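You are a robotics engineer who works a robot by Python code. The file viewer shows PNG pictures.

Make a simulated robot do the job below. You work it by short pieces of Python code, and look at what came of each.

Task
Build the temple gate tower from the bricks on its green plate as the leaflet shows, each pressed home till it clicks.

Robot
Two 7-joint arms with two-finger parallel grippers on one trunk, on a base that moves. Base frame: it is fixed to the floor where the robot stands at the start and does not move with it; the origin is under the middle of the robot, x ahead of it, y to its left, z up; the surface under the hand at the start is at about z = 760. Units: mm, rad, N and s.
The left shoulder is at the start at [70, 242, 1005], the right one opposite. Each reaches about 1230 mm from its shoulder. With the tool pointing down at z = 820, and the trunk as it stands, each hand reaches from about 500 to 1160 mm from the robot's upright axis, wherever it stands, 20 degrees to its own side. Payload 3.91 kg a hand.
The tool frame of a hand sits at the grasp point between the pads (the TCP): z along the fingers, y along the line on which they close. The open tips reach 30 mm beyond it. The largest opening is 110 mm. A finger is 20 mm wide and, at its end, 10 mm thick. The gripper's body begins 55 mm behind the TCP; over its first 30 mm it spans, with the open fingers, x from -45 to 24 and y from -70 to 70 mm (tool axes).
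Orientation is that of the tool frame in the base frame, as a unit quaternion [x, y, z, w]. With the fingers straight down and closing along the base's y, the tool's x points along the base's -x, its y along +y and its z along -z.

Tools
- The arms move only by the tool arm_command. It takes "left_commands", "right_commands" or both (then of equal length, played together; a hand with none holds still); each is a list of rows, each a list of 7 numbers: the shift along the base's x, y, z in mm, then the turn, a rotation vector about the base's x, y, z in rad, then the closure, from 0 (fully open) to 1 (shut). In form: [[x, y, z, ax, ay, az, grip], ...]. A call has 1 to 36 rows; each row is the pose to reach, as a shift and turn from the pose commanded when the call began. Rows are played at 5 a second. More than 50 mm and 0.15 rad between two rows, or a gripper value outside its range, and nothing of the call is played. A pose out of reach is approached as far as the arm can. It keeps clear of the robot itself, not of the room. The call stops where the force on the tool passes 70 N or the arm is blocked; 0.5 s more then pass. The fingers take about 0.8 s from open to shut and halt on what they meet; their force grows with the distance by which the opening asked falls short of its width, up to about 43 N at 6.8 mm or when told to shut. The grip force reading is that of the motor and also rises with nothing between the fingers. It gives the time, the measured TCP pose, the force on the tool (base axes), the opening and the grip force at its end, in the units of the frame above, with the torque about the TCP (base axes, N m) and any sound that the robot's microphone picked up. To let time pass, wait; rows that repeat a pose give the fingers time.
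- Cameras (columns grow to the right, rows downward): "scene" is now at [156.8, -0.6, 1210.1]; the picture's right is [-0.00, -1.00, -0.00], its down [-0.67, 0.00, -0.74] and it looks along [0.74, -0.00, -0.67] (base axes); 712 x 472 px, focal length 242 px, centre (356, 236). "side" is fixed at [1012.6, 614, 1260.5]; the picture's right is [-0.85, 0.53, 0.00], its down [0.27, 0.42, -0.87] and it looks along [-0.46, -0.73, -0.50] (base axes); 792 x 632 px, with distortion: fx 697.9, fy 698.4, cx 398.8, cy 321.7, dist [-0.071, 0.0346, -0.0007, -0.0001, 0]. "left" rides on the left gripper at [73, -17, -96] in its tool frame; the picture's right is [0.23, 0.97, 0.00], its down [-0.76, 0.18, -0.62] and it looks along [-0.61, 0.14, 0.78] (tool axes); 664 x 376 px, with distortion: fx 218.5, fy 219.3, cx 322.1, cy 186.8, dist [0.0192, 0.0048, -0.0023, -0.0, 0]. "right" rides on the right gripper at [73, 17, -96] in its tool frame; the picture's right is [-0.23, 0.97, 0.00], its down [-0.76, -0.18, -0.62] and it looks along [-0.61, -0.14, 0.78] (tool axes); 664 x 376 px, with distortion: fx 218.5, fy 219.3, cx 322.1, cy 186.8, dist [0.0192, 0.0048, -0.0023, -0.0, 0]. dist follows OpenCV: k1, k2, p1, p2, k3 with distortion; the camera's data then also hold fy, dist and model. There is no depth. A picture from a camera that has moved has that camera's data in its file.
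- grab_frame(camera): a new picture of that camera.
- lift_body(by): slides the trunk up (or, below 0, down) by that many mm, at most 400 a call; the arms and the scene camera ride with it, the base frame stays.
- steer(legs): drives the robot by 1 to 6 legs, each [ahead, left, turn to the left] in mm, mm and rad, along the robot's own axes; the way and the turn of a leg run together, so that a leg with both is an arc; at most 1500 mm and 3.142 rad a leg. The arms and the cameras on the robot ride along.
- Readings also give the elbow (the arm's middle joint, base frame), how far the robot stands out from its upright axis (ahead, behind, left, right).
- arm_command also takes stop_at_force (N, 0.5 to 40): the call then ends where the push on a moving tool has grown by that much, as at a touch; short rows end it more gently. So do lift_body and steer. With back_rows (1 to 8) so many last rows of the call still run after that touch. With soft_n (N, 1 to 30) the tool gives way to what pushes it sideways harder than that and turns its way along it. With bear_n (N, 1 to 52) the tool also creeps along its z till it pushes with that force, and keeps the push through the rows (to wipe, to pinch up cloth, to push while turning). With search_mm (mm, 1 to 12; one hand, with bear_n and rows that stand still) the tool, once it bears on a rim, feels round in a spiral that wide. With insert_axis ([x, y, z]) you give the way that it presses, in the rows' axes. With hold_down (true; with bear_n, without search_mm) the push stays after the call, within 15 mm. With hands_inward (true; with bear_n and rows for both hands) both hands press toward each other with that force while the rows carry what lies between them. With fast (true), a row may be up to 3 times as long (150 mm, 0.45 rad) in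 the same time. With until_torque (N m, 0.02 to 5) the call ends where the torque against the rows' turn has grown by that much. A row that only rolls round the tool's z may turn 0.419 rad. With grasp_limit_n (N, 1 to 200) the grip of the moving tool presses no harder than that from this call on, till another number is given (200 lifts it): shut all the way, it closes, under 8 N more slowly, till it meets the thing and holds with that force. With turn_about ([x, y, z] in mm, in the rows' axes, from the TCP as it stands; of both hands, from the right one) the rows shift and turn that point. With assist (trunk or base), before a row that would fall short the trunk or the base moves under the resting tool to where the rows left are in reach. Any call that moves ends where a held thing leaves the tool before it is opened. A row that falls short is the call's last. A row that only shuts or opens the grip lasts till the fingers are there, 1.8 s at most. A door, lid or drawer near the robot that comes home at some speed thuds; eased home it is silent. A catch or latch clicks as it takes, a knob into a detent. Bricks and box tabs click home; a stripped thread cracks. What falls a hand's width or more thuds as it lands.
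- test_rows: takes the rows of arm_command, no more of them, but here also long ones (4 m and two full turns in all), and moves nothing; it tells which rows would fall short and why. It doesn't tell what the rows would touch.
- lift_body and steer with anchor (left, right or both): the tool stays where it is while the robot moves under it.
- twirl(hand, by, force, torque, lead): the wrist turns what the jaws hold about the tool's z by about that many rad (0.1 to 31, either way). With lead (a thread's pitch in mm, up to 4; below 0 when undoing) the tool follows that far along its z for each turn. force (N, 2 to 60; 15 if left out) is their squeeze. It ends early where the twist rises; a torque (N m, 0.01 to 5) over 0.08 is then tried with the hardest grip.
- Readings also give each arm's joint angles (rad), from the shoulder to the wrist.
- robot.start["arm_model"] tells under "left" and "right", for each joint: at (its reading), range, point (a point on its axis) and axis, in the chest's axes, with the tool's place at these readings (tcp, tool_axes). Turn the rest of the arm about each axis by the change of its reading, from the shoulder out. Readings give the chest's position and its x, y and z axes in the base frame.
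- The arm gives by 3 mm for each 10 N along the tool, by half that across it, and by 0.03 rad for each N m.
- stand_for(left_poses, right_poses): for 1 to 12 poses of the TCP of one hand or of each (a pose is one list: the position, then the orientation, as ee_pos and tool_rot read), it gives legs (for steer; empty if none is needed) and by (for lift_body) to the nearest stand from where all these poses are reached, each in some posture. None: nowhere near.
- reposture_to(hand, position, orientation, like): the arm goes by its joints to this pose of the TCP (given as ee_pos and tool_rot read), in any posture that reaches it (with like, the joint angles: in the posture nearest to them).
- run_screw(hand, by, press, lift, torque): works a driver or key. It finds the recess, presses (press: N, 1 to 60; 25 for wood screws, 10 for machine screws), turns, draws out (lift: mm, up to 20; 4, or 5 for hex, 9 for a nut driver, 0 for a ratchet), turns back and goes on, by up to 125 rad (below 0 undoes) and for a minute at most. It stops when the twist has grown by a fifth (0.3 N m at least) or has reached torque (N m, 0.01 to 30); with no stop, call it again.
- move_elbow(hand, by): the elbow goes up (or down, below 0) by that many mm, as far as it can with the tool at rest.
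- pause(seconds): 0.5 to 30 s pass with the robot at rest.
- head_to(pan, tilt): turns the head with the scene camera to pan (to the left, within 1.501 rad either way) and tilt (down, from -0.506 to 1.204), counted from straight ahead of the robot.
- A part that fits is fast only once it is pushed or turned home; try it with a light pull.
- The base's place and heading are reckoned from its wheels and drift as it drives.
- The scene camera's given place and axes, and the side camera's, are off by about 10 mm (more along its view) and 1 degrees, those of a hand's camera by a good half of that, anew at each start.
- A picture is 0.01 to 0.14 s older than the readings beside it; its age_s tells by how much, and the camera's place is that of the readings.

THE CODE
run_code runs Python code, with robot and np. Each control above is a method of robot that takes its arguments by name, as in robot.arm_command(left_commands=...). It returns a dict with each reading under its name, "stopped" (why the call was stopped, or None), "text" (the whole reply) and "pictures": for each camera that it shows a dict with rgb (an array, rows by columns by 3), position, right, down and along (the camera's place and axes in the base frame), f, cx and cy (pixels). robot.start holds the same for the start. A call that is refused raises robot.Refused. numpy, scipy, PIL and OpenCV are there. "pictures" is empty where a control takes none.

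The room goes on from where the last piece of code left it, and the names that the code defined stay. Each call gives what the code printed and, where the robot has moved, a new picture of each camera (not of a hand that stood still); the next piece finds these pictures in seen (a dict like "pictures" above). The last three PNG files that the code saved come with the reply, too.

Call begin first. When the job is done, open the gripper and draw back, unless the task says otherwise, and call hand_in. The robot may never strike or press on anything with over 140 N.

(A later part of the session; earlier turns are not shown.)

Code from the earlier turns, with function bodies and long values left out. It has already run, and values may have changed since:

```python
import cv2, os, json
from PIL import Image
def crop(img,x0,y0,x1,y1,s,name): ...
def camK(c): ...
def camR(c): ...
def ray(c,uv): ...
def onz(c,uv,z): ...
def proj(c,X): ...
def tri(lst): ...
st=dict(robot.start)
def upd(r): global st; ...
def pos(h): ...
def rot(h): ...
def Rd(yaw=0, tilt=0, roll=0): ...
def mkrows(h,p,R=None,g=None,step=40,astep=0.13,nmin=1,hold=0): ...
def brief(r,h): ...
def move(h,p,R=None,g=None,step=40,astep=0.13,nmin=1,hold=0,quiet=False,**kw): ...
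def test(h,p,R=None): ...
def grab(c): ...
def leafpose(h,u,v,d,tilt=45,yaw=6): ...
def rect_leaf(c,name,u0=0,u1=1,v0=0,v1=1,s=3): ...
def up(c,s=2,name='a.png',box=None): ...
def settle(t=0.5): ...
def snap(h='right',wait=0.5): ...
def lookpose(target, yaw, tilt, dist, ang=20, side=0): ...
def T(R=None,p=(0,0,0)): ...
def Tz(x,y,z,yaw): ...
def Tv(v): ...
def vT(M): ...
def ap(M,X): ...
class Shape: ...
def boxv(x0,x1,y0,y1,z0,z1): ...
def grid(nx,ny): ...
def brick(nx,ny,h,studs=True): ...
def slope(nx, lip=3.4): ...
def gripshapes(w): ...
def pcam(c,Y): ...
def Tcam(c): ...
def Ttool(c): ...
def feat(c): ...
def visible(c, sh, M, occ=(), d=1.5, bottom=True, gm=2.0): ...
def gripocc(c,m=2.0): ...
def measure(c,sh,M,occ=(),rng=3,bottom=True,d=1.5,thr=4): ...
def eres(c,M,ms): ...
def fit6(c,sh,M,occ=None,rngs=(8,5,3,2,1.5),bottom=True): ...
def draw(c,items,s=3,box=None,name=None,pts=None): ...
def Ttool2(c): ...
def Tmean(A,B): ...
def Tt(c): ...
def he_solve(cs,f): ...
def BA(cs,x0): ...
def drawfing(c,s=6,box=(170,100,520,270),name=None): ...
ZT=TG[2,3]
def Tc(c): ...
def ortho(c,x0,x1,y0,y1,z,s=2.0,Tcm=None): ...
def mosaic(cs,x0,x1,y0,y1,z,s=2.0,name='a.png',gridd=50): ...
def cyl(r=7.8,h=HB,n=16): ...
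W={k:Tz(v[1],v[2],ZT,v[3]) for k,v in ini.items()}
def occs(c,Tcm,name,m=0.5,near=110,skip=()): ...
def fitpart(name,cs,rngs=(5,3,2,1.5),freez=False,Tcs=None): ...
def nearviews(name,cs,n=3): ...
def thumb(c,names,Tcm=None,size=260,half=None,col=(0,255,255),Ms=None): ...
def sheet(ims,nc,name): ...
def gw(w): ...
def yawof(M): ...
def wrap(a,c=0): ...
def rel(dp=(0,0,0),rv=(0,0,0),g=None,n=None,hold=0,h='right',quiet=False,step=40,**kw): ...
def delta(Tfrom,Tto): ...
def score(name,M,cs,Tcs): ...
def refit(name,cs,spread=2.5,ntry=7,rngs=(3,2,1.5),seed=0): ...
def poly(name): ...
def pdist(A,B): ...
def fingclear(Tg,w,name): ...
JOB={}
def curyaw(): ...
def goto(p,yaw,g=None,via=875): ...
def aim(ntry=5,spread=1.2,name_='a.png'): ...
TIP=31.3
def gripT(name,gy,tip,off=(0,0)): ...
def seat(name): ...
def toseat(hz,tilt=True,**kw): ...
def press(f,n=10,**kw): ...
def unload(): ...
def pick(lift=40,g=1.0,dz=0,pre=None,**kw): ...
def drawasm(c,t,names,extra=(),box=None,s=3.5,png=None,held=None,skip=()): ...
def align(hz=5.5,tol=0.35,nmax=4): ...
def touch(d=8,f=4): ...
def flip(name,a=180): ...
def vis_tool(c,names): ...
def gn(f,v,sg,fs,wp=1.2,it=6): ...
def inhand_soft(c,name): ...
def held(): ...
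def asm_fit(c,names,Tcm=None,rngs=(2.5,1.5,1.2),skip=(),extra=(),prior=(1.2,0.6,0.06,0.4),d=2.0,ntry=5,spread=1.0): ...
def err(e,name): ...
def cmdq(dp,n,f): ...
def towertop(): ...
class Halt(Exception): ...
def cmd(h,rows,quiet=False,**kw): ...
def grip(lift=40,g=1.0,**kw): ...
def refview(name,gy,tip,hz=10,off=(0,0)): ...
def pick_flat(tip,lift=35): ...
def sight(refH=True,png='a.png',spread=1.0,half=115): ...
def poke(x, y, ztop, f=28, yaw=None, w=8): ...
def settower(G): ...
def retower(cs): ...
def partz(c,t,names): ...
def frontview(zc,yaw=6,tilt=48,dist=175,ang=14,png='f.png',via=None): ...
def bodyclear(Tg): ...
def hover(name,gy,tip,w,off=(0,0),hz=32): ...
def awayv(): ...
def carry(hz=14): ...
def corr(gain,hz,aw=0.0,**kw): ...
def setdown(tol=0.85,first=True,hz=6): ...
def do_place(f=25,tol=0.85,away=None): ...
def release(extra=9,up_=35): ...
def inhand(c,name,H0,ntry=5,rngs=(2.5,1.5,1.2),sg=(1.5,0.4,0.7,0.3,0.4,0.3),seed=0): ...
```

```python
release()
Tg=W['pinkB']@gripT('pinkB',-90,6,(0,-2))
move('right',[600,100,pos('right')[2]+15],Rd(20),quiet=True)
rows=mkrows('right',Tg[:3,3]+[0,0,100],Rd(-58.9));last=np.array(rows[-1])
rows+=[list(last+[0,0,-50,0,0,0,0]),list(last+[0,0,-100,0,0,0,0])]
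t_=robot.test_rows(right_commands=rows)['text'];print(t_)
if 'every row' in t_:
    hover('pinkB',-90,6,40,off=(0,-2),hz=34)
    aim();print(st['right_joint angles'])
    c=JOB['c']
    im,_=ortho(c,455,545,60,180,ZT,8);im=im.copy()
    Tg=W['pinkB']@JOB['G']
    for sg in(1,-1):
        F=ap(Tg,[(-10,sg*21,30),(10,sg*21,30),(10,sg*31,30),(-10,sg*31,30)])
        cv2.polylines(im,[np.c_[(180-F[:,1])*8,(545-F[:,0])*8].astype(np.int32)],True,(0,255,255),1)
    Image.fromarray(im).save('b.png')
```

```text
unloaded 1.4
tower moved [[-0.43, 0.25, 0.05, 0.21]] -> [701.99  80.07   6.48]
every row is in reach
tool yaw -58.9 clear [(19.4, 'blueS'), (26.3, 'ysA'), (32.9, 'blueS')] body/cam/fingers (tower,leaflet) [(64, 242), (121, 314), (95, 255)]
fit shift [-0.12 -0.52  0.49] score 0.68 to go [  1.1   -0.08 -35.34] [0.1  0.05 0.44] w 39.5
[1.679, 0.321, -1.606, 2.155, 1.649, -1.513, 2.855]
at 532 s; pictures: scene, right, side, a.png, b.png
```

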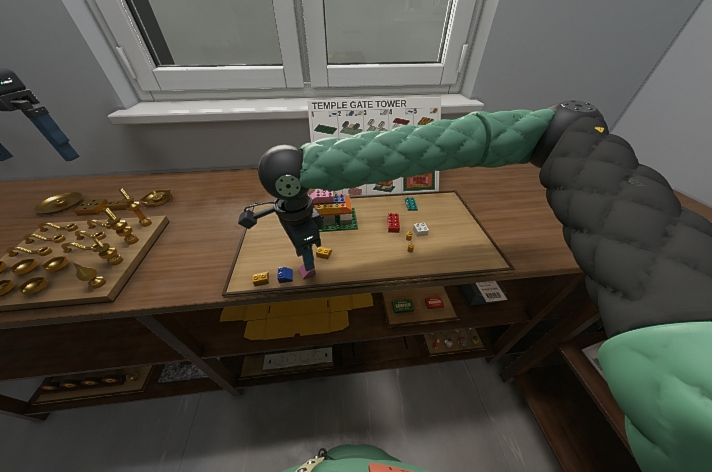

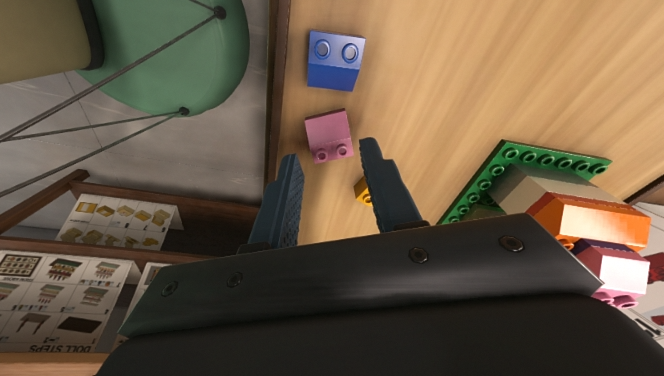

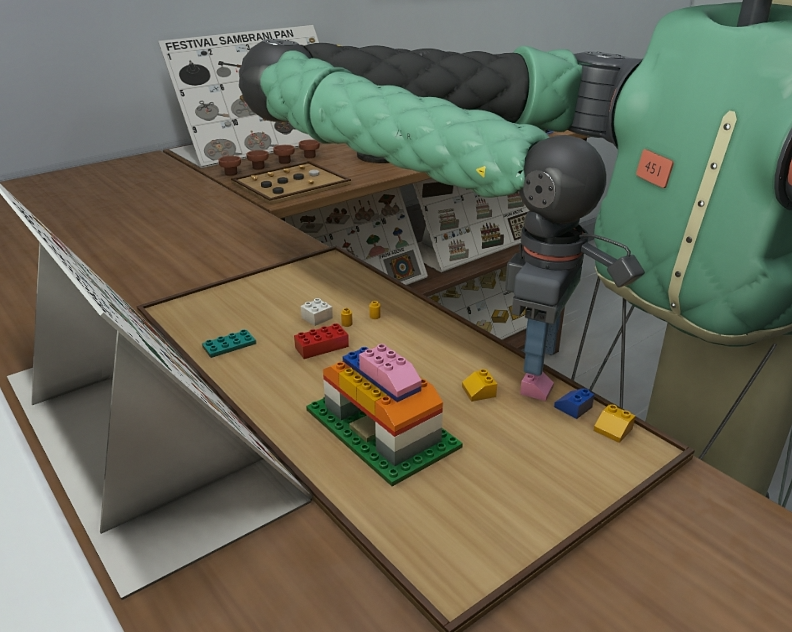

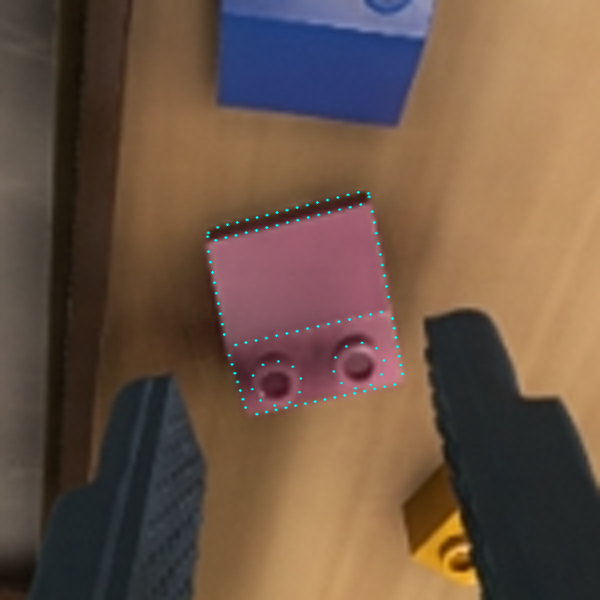

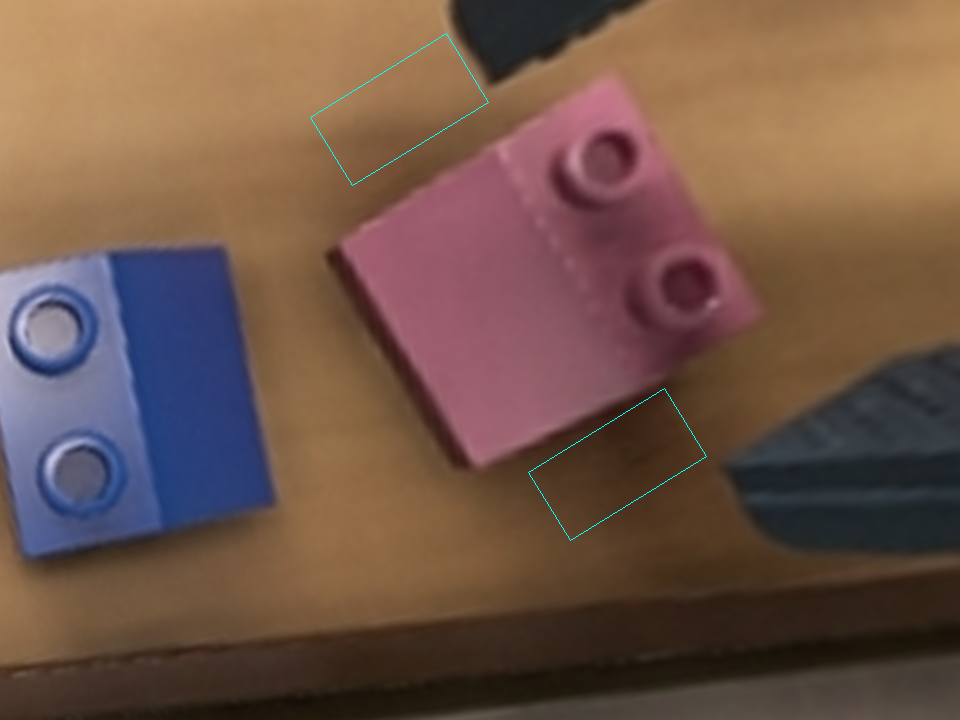

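```python
if pick():
    print('clicked',do_place(f=20,away=(0,-1)))
```

```text
right t 535.7 pos [509.4, 119.2, 803.0] F [-0.4, -0.4, -0.2] T [0.0, -0.01, 0.0] w 30.3 gf 43.1 stop None 
held [ 0.01 -0.97  0.37  0.12  0.03  0.05] 0.57 129 w 30.3 gf 43.2
hand [ 0.06 -0.6   0.71 -0.    0.01 -0.  ] 0.38 129 | cam [ 0.51 -0.54 -0.95  0.02] 0.57 519 | VS SEAT [-0.12  3.72 28.14 -0.03 -0.03 -0.07] F [-0.9, -0.6, 0.1]
hand [ 0.08 -0.63  0.68 -0.01  0.02  0.01] 0.38 129 | cam [ 1.19 -0.73 -0.46  0.11] 0.55 494 | VS SEAT [-0.1   2.29 25.53  0.05 -0.11  0.44] F [0.8, 0.0, 0.4]
hand [ 0.04 -0.55  0.85 -0.    0.01 -0.01] 0.43 129 | cam [ 0.01 -0.69 -0.71  0.15] 0.53 447 | VS SEAT [ 0.29  0.78  6.54  0.14 -0.17 -0.1 ] F [0.1, 1.1, -0.2]
touch: stopped in row 7 ( [0.1, 1.7, 1.9] 
hand [ 0.05 -0.55  0.87 -0.01  0.02 -0.01] 0.46 129 | cam [ 0.53  0.83 -0.28  0.07] 0.54 434 | VS SEAT [-0.3   0.    2.94  0.05 -0.18 -0.22] F [-0.2, 1.1, 1.6]
right t 553.7 pos [705.5, 50.2, 879.8] F [-1.8, 0.4, 19.5] T [-0.06, -0.02, -0.07] w 30.3 gf 42.9 stop None SOUND ['click']
hand [ 0.02 -0.63  0.51  0.05  0.03  0.01] 0.49 129 | cam [ 0.04  0.09 -0.09  0.08] 0.53 434 | VS SEAT [-0.33 -0.11 -0.92  0.14  0.13 -0.19] F [-1.4, -0.3, 19.3]
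clicked True
at 554 s; pictures: scene, right, side, h.png, a.png
```

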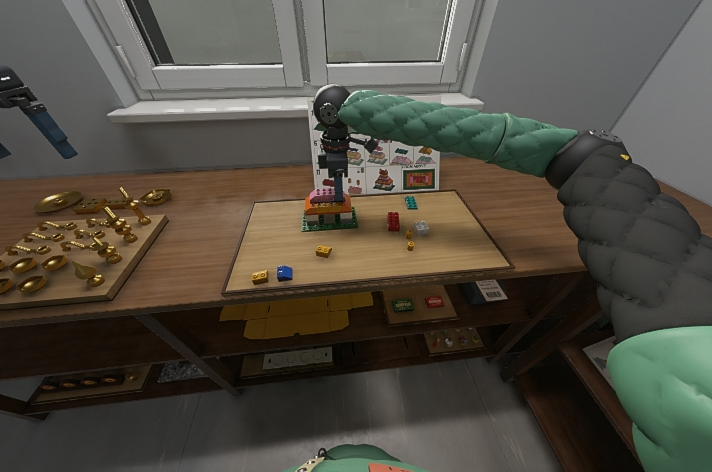

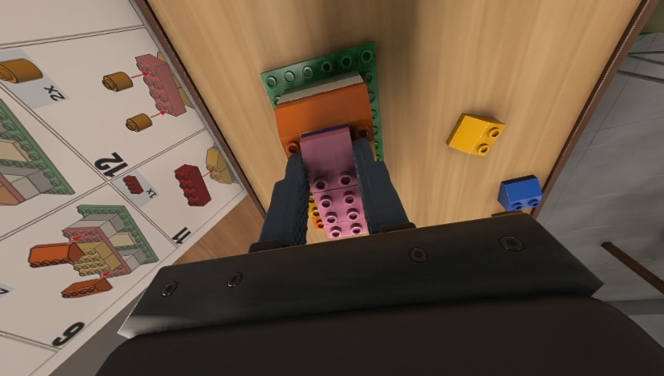

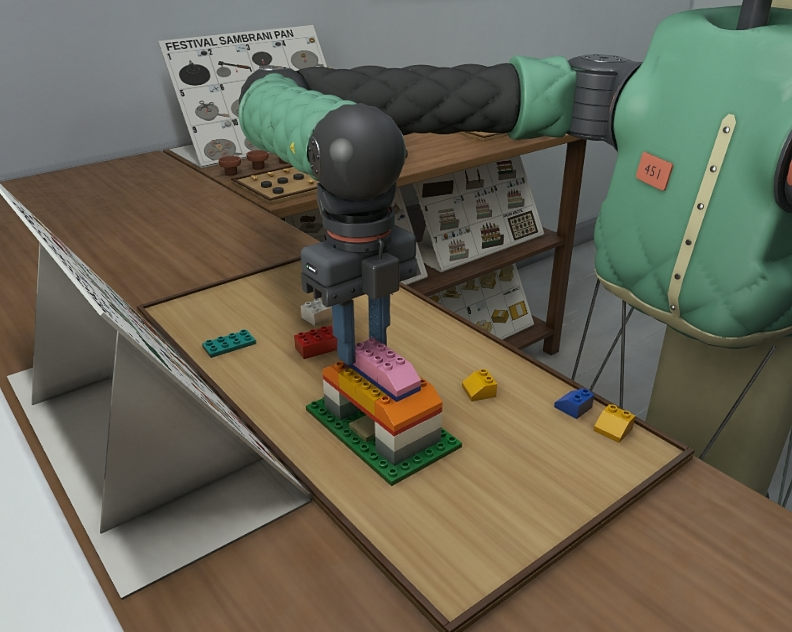

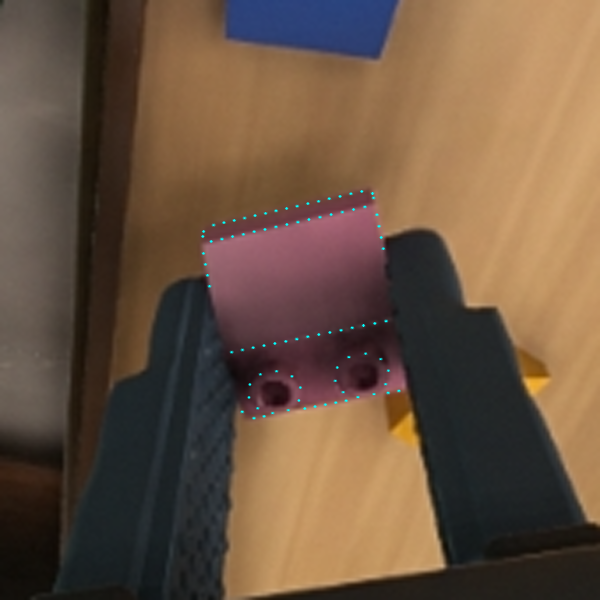

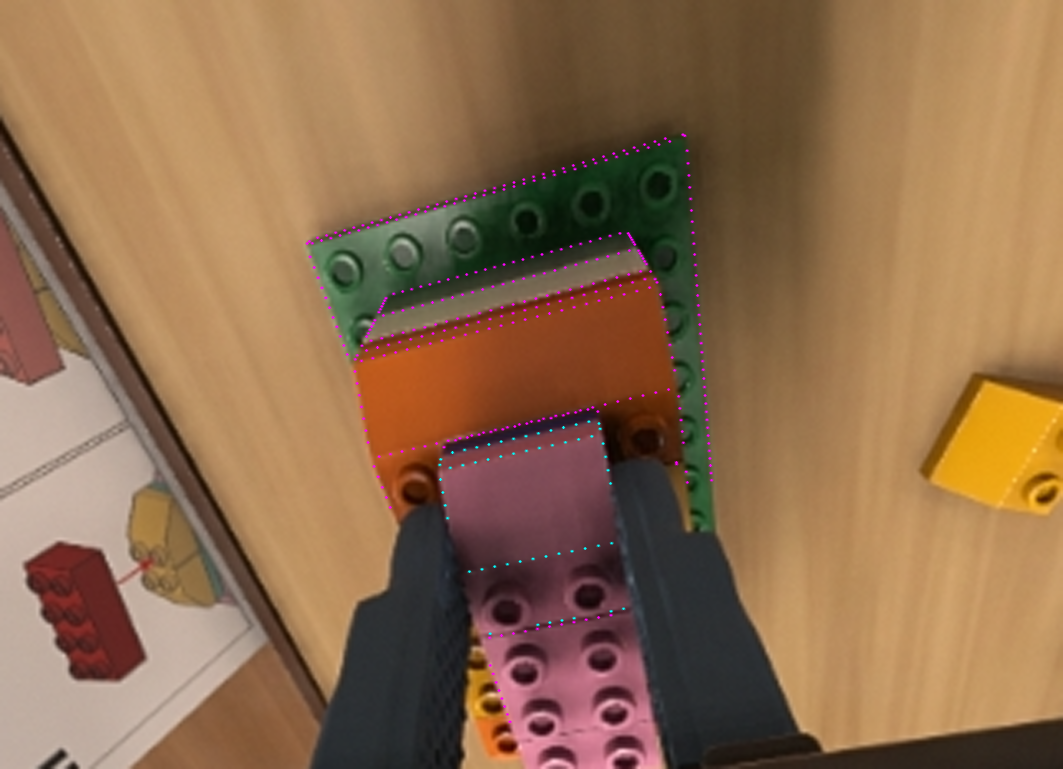

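```python
release()
def hover(name,gy,tip,w,off=(0,0),hz=32):
    G=gripT(name,gy,tip,off);JOB.clear();JOB.update(name=name,G=G,w=w)
    Tg=W[name]@G;bc=bodyclear(Tg);fc=fingclear(Tg,w,name)
    print('tool yaw',round(wrap(yawof(W[name])+gy,60),1),'clear',fc,'body/cam/fingers (tower,leaflet)',bc)
    if min(min(b) for b in bc)<12 or fc[0][0]<3: raise Halt('too near')
    goto(Tg[:3,3]+[0,0,hz],wrap(yawof(W[name])+gy,60),gw(w),towertop()+TIP+28)
hover('teal',0,1.4,42,hz=28)
aim()
pick_flat(1.4)
print('clicked',do_place(f=26))
```

```text
unloaded 1.4
tower moved [[-0.69, -0.27, 0.76, 0.0]] -> [701.33  79.73   6.48]
tool yaw 1.0 clear [(60.9, 'red'), (72.7, 'red'), (102.6, 'white22')] body/cam/fingers (tower,leaflet) [(101, 58), (128, 155), (136, 63)]
fit shift [ 0.42 -0.02 -0.04] score 0.83 to go [ -0.25   0.34 -29.04] [-0.06 -0.04 -0.19] w 42.2
touch: stopped in row 7 ( [0.2, 0.1, 1.0] 
touch z 797.9 f 1.14
right t 572.3 pos [782.6, -173.6, 799.7] F [0.4, 0.2, 0.0] T [-0.03, 0.03, 0.0] w 30.6 gf 42.8 stop None 
held [ 0.57  0.16 -0.23  0.03 -0.21 -0.11] 0.75 139 w 30.6 gf 43.0
hand [ 0.39  0.25 -0.04  0.01 -0.12 -0.04] 0.75 139 | cam [-0.34 -0.16  0.13 -0.13] 0.56 456 | VS SEAT [ 0.23  0.63 14.41 -0.17 -0.    0.15] F [-0.4, -1.1, 0.4]
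hand [ 0.39  0.26 -0.1   0.   -0.2  -0.06] 0.74 139 | cam [-1.16  0.06 -0.27 -0.18] 0.57 447 | VS SEAT [-0.02  0.68  5.82 -0.16 -0.1   0.1 ] F [-0.3, 0.4, 0.3]
touch: stopped in row 6 ( [0.3, 0.9, 1.6] 
hand [ 0.33  0.25 -0.03 -0.01 -0.22 -0.03] 0.71 140 | cam [-0.05  0.53 -0.24 -0.28] 0.58 432 | VS SEAT [-0.16 -0.05  3.97 -0.18 -0.19  0.01] F [0.1, 0.7, 1.9]
right t 587.0 pos [701.9, 78.7, 895.5] F [-0.7, -0.5, 26.8] T [-0.02, 0.1, -0.02] w 30.6 gf 43.3 stop None SOUND ['click']
hand [ 0.29  0.24  0.02 -0.02 -0.22 -0.05] 0.72 141 | cam [-0.14  0.46 -0.11 -0.23] 0.6 423 | VS SEAT [-0.06 -0.08  0.13 -0.27 -0.12  0.03] F [-1.4, -0.2, 27.4]
clicked True
at 588 s; pictures: scene, right, side, h.png, a.png
```

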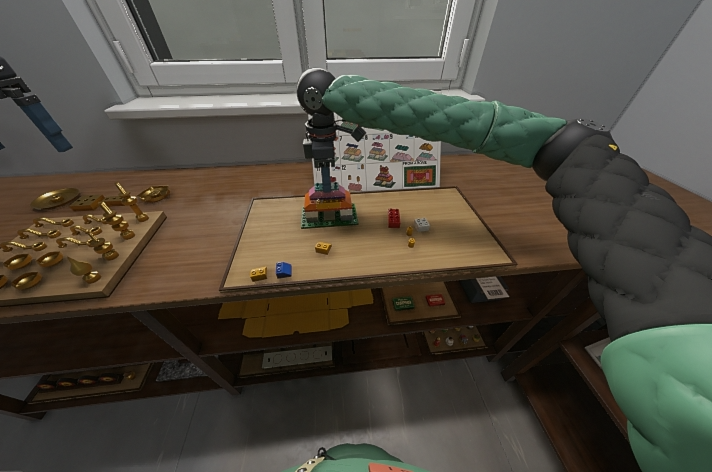

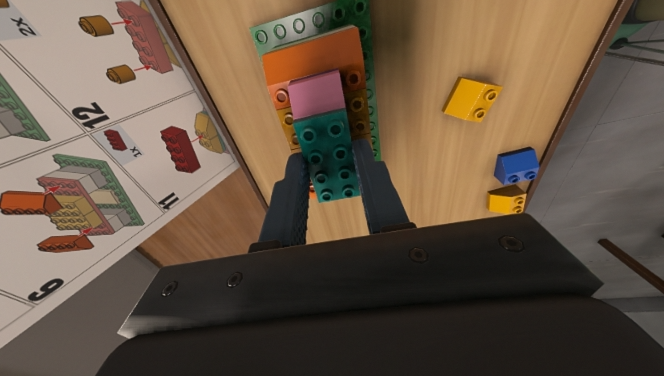

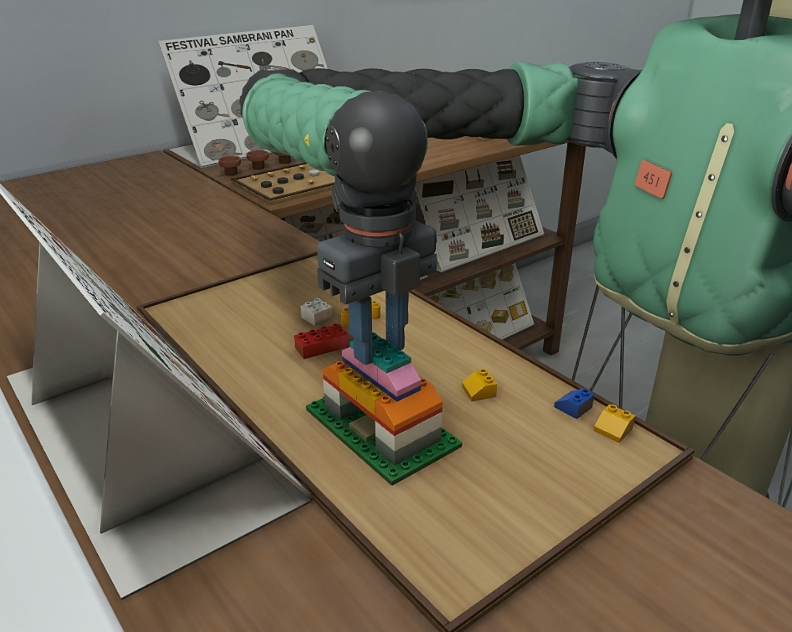

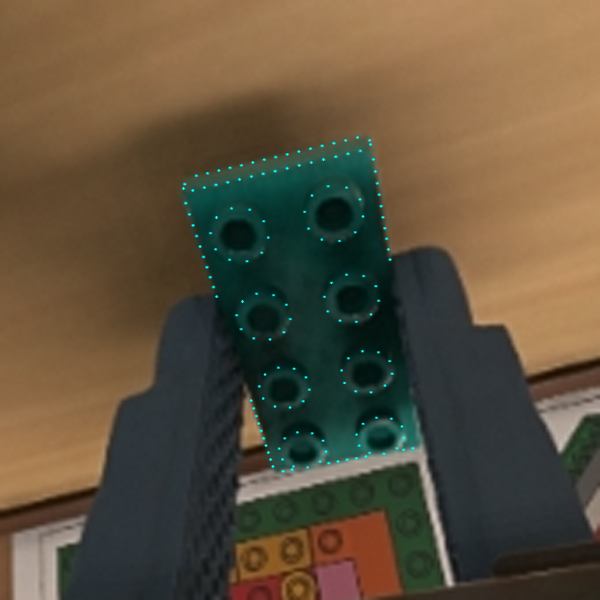

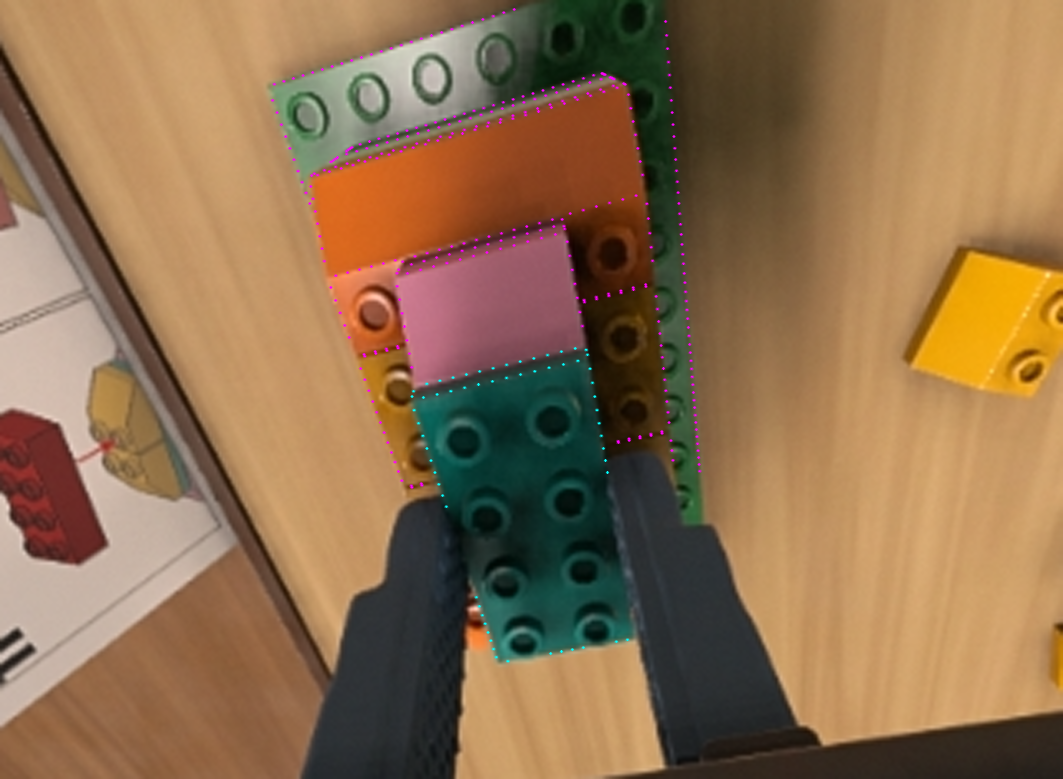

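```python
release()
hover('ysA',90,4.5,42,off=(0,-2),hz=34)
aim()
if pick():
    print('clicked',do_place(f=20))
```

```text
unloaded 0.1
tower moved [[1.35, 0.19, -0.44, 0.23]] -> [702.65  80.07   6.71]
tool yaw -15.5 clear [(59.8, 'blueS'), (65.1, 'green'), (81.1, 'greyA')] body/cam/fingers (tower,leaflet) [(27, 208), (115, 308), (57, 220)]
fit shift [ 0.37 -0.01  0.27] score 0.59 to go [ -0.72   1.2  -32.72] [-0.07 -0.27 -0.02] w 41.8
right t 603.5 pos [566.9, 84.2, 801.7] F [0.0, 0.6, 0.4] T [-0.01, -0.01, 0.03] w 30.6 gf 43.2 stop None 
held [-0.12  0.48  0.19  0.05 -0.   -0.08] 0.68 154 w 30.6 gf 42.6
hand [-0.22  0.32  0.46 -0.15  0.04 -0.02] 0.68 153 | cam [ 0.61  0.77 -0.29  0.02] 0.66 356 | VS SEAT [ 0.07  0.51 15.07 -0.18 -0.15 -0.05] F [-0.3, 0.4, 0.1]
hand [-0.3   0.35  0.43 -0.13  0.05 -0.05] 0.64 155 | cam [-0.21  0.59 -0.28  0.  ] 0.67 350 | VS SEAT [ 0.44  0.22  5.55 -0.15 -0.14 -0.09] F [-0.3, -0.5, 0.1]
touch: stopped in row 6 ( [0.2, -0.2, 1.3] 
hand [-0.26  0.36  0.42 -0.09  0.04 -0.05] 0.64 155 | cam [ 0.51  0.9  -0.46  0.05] 0.65 366 | VS SEAT [ 0.05  0.1   3.22 -0.03 -0.17 -0.05] F [0.9, 0.5, 1.5]
right t 617.7 pos [702.0, 94.2, 903.8] F [-1.0, 0.6, 20.3] T [-0.02, 0.05, -0.04] w 30.6 gf 43.2 stop None SOUND ['click']
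hand [-0.26  0.29  0.5   0.06  0.01 -0.04] 0.59 154 | cam [-0.87  0.39 -0.19  0.09] 0.65 363 | VS SEAT [ 0.05  0.12 -0.04  0.12 -0.34 -0.02] F [-0.6, -0.4, 19.9]
clicked True
at 618 s; pictures: scene, right, side, h.png, a.png
```

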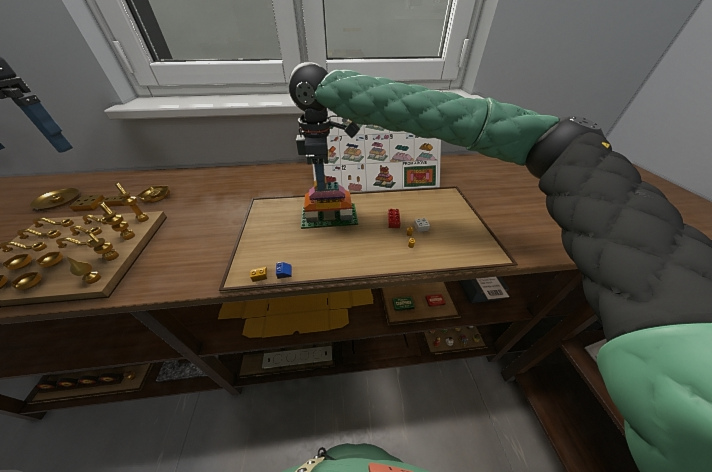

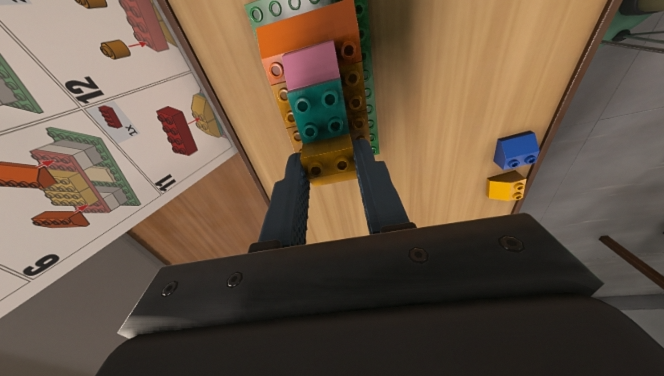

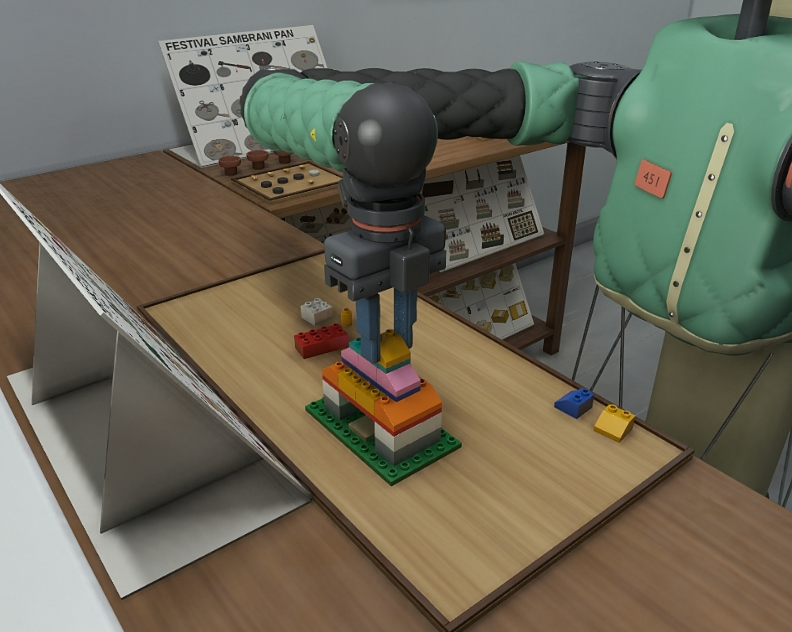

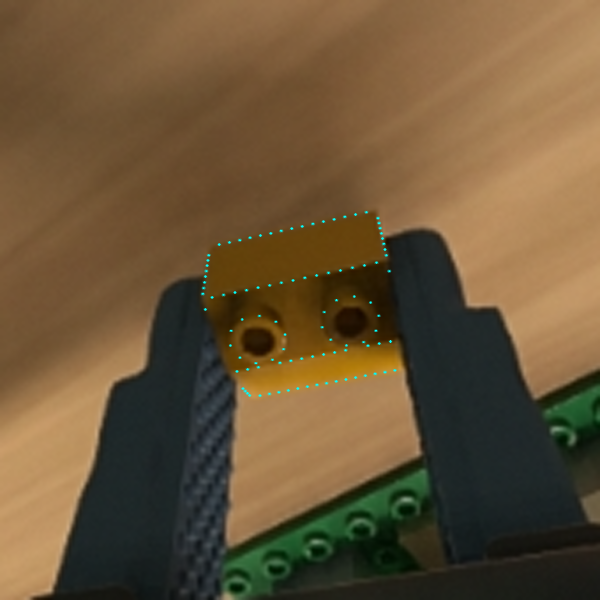

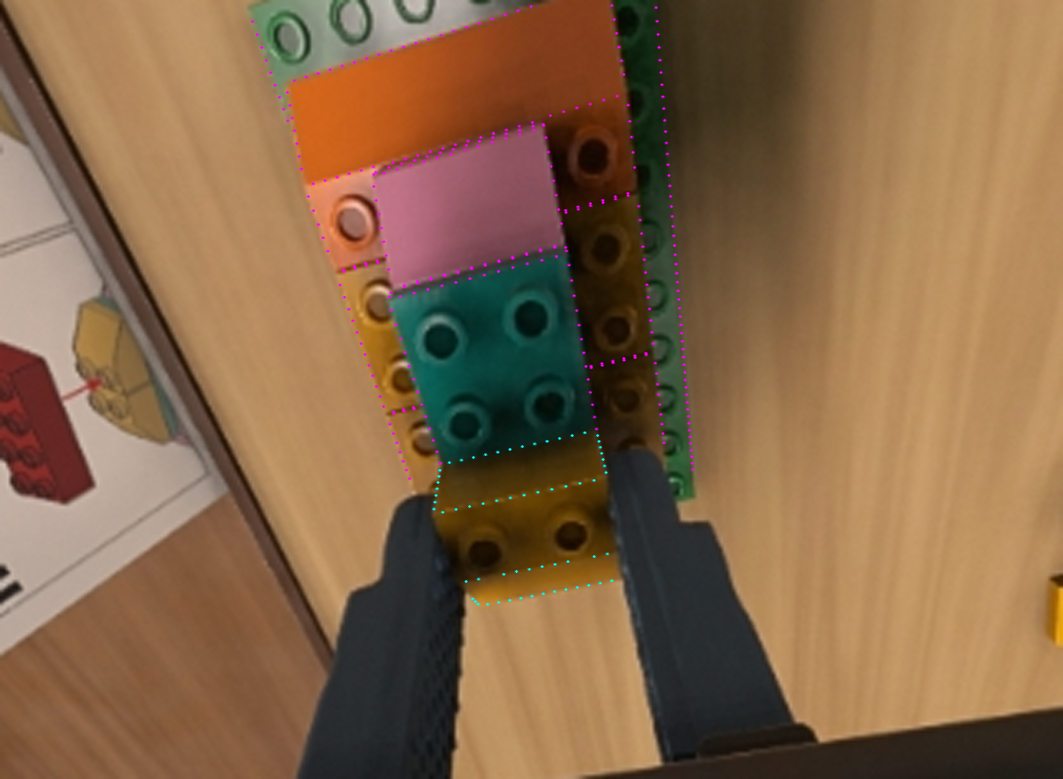

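```python
release()
Tg=W['ysB']@gripT('ysB',-90,5,(0,-2))
rows=mkrows('right',[Tg[0,3],Tg[1,3],pos('right')[2]+10],Rd(196));last=np.array(rows[-1]);dz=Tg[2,3]-pos('right')[2]-10
rows+=[list(last+[0,0,dz*k/4,0,0,0,0]) for k in (1,2,3,4)]
t_=robot.test_rows(right_commands=rows)['text'];print(t_)
if 'every row' in t_:
    hover('ysB',-90,5,38,off=(0,-2),hz=34)
    aim();print(st['right_joint angles'])
    print(refit('blueS',[JOB['c']],1.5,7),vT(W['blueS']),fingclear(W['ysB']@JOB['G'],38,'ysB'))
```

```text
unloaded 1.5
tower moved [[-0.34, -0.3, 0.4, 0.38]] -> [702.35  79.74   7.08]
every row is in reach
tool yaw 196.1 clear [(6.2, 'blueS'), (56.0, 'blueS'), (135.6, 'green')] body/cam/fingers (tower,leaflet) [(109, 296), (73, 241), (129, 285)]
fit shift [ 0.35  0.42 -0.34] score 0.87 to go [  1.38   0.46 -34.39] [-0.13 -0.06 -0.26] w 38.2
[1.599, 0.113, -1.508, 2.032, 1.618, -1.614, -1.504]
0.5914959418044865 [ 495.18  165.13  766.6    -0.     -0.   -168.4 ] [(7.7, 'blueS'), (57.6, 'blueS'), (135.3, 'green')]
at 631 s; pictures: scene, right, side, a.png
```

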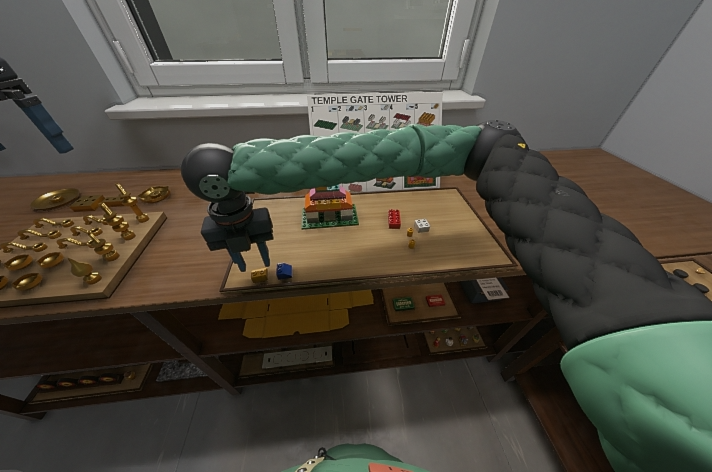

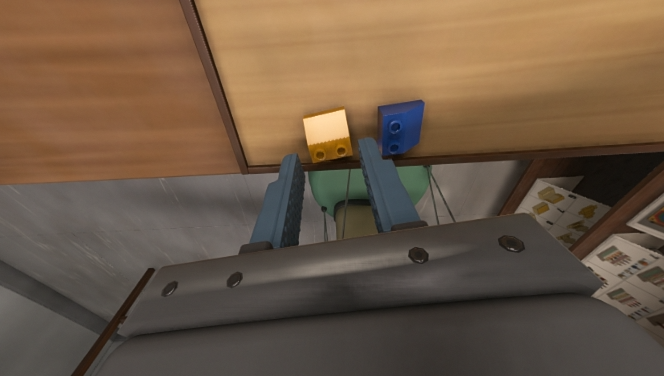

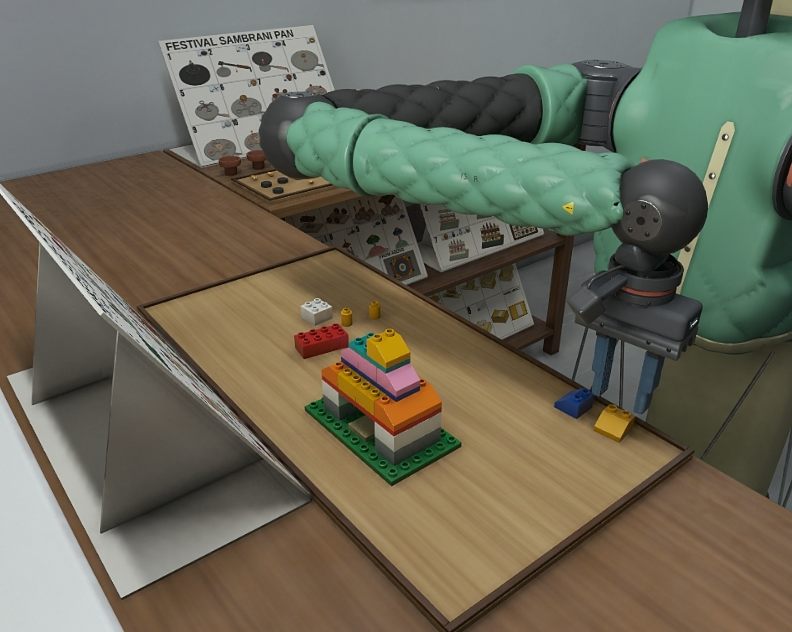

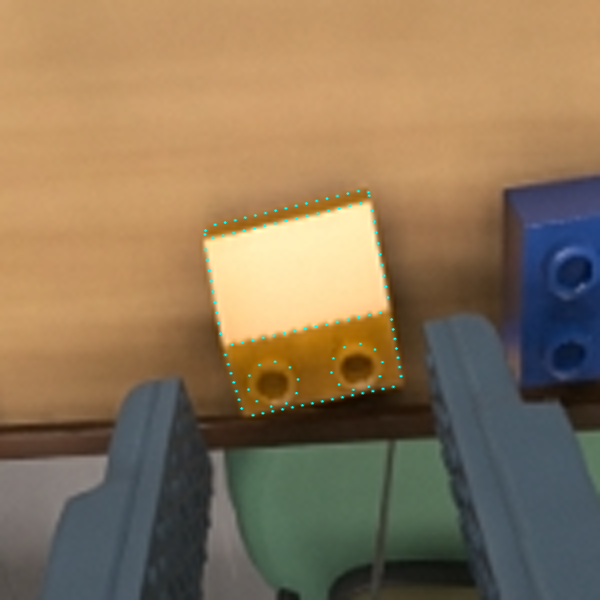

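```python
if pick():
    print('clicked',do_place(f=20,away=(0,-1)))
```

```text
right t 634.7 pos [486.6, 219.7, 803.0] F [-0.8, 1.0, -0.4] T [-0.02, -0.01, -0.02] w 30.3 gf 43.3 stop None 
held [ 0.09 -0.66 -0.11  0.26  0.02  0.03] 0.8 129 w 30.3 gf 43.0
hand [ 0.12 -0.48 -0.04  0.02  0.01  0.02] 0.49 129 | cam [-0.6   0.19 -0.16 -0.09] 0.56 613 | VS SEAT [ 0.61  1.37 27.69  0.11 -0.   -0.25] F [1.2, 0.1, 0.3]
hand [ 0.12 -0.5  -0.09  0.02  0.    0.02] 0.48 129 | cam [-0.85  0.75 -0.54 -0.17] 0.56 625 | VS SEAT [ 0.75  1.46 24.82  0.14 -0.03  0.28] F [-0.3, 0.1, -0.3]
hand [ 0.19 -0.55 -0.08 -0.   -0.    0.  ] 0.40 129 | cam [-0.81 -0.11 -0.91 -0.11] 0.6 588 | VS SEAT [-0.24  1.47  6.39  0.13 -0.03  0.32] F [0.0, 0.7, -0.6]
touch: stopped in row 7 ( [0.2, 0.9, -0.4] 
hand [ 0.18 -0.52 -0.08 -0.03 -0.01  0.01] 0.44 129 | cam [-1.02  0.74 -1.13 -0.53] 0.6 587 | VS SEAT [-0.15 -0.05  2.81  0.15 -0.03 -0.19] F [1.1, -0.6, -0.5]
right t 651.2 pos [704.7, 66.0, 905.5] F [0.2, -1.7, 22.4] T [-0.04, 0.02, 0.0] w 30.3 gf 42.7 stop None SOUND ['click']
hand [ 0.17 -0.59 -0.4   0.01  0.01  0.02] 0.45 129 | cam [-0.62 -0.05 -1.08 -0.56] 0.59 592 | VS SEAT [-0.11 -0.05 -0.62  0.05  0.15 -0.17] F [-0.9, -0.7, 21.9]
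clicked True
at 652 s; pictures: scene, right, side, h.png, a.png
```

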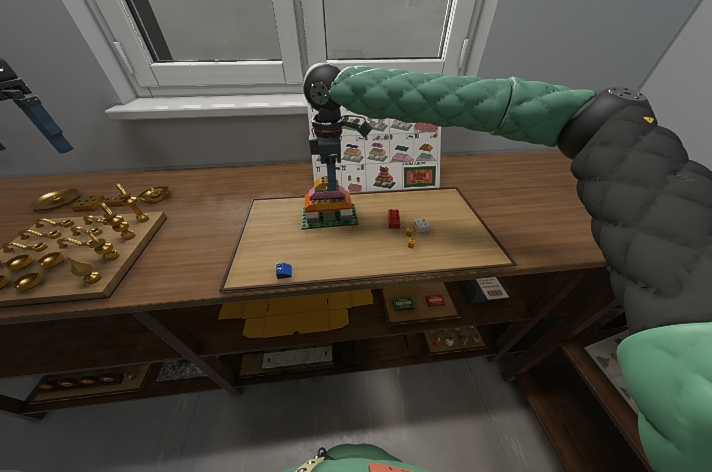

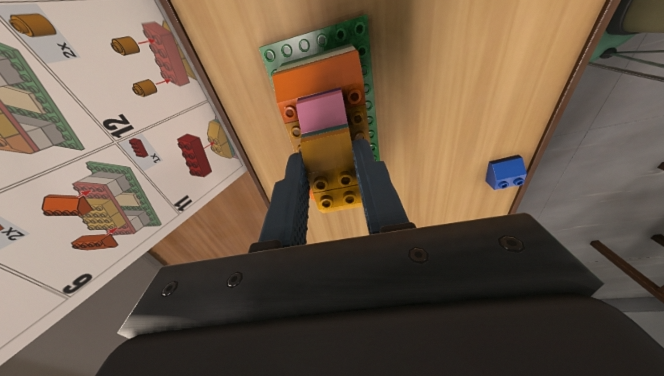

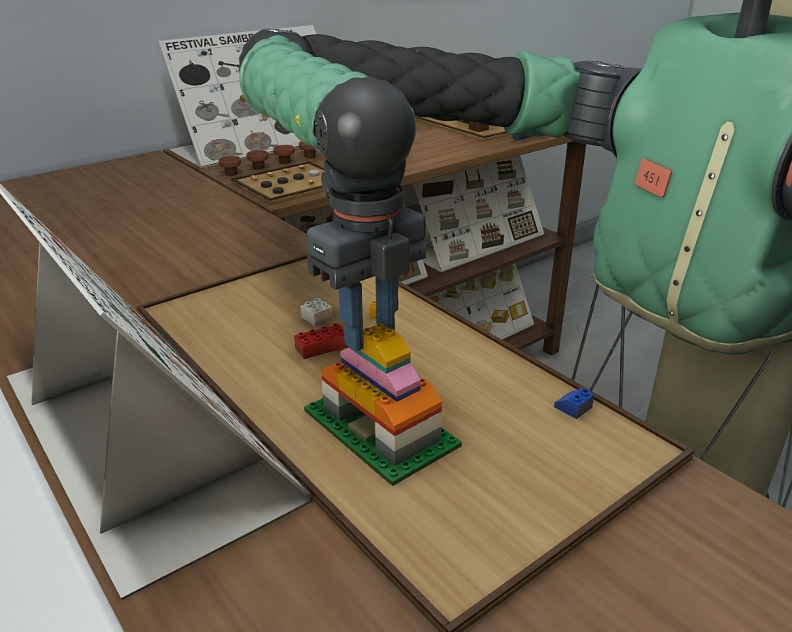

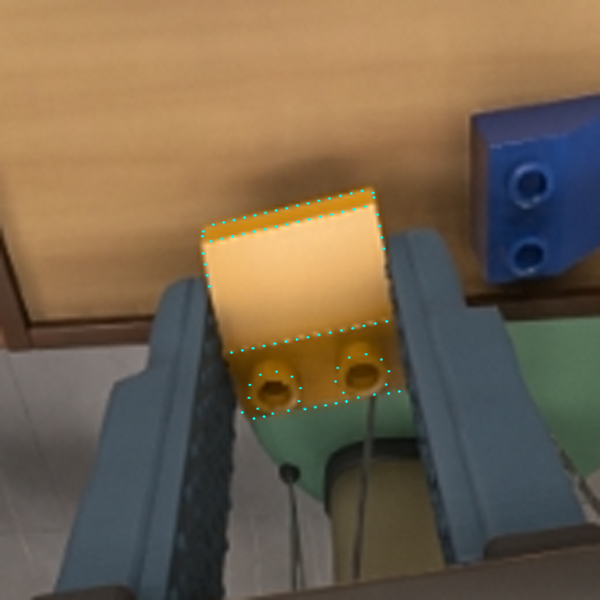

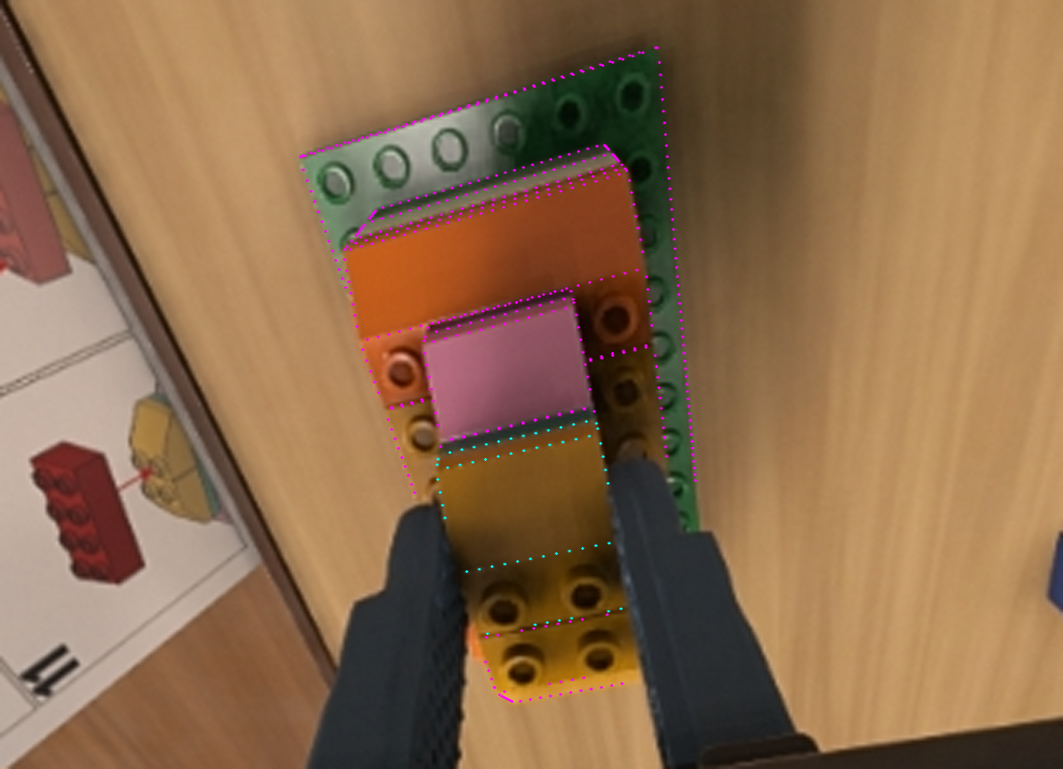

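```python
release()
hover('red',0,7,42)
aim()
if pick():
    print('clicked',do_place(f=20))
```

```text
unloaded 1.1
tower moved [[0.81, -0.52, 0.02, 0.49]] -> [703.22  79.32   7.57]
tool yaw -3.7 clear [(22.8, 'white22'), (37.2, 'rndA'), (66.3, 'green')] body/cam/fingers (tower,leaflet) [(38, 138), (64, 237), (55, 146)]
fit shift [ 0.49  0.72 -0.02] score 0.7 to go [ -0.31   0.81 -31.79] [-0.2   0.22  0.17] w 42.5
right t 667.1 pos [682.8, -105.4, 804.9] F [0.4, 0.0, 1.7] T [0.01, 0.04, -0.02] w 30.3 gf 42.8 stop None 
held [-0.39  0.11  0.29 -0.04 -0.3   0.13] 0.7 164 w 30.3 gf 43.2
hand [-0.55  0.23  0.51  0.04 -0.26  0.06] 0.73 165 | cam [0.79 0.2  0.11 0.04] 0.55 526 | VS SEAT [ 0.19 -0.4  14.37  0.12 -0.57 -0.27] F [0.3, -0.5, -0.3]
hand [-0.59  0.22  0.54  0.04 -0.22  0.03] 0.70 165 | cam [ 0.62  0.2  -0.46 -0.08] 0.51 516 | VS SEAT [-0.08 -0.47  7.41  0.28 -0.52  0.08] F [-0.2, 0.1, 0.3]
touch: stopped in row 4 ( [0.5, -0.3, 1.3] 
hand [-0.56  0.23  0.51  0.04 -0.24  0.03] 0.71 165 | cam [-0.04 -0.19 -0.04 -0.01] 0.52 520 | VS SEAT [-0.06  0.54  4.46  0.14 -0.53  0.14] F [-0.3, 0.3, 2.5]
right t 680.7 pos [703.1, 80.5, 925.7] F [-1.5, -3.9, 19.8] T [-0.27, -0.05, -0.01] w 30.3 gf 42.8 stop None SOUND ['click']
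hand [-0.58  0.24  0.54  0.04 -0.22  0.02] 0.72 165 | cam [ 0.83 -0.45 -0.32 -0.25] 0.54 490 | VS SEAT [-0.02 -0.14  0.23 -0.07 -0.17 -0.09] F [-2.3, -3.5, 19.8]
clicked True
at 681 s; pictures: scene, right, side, h.png, a.png
```

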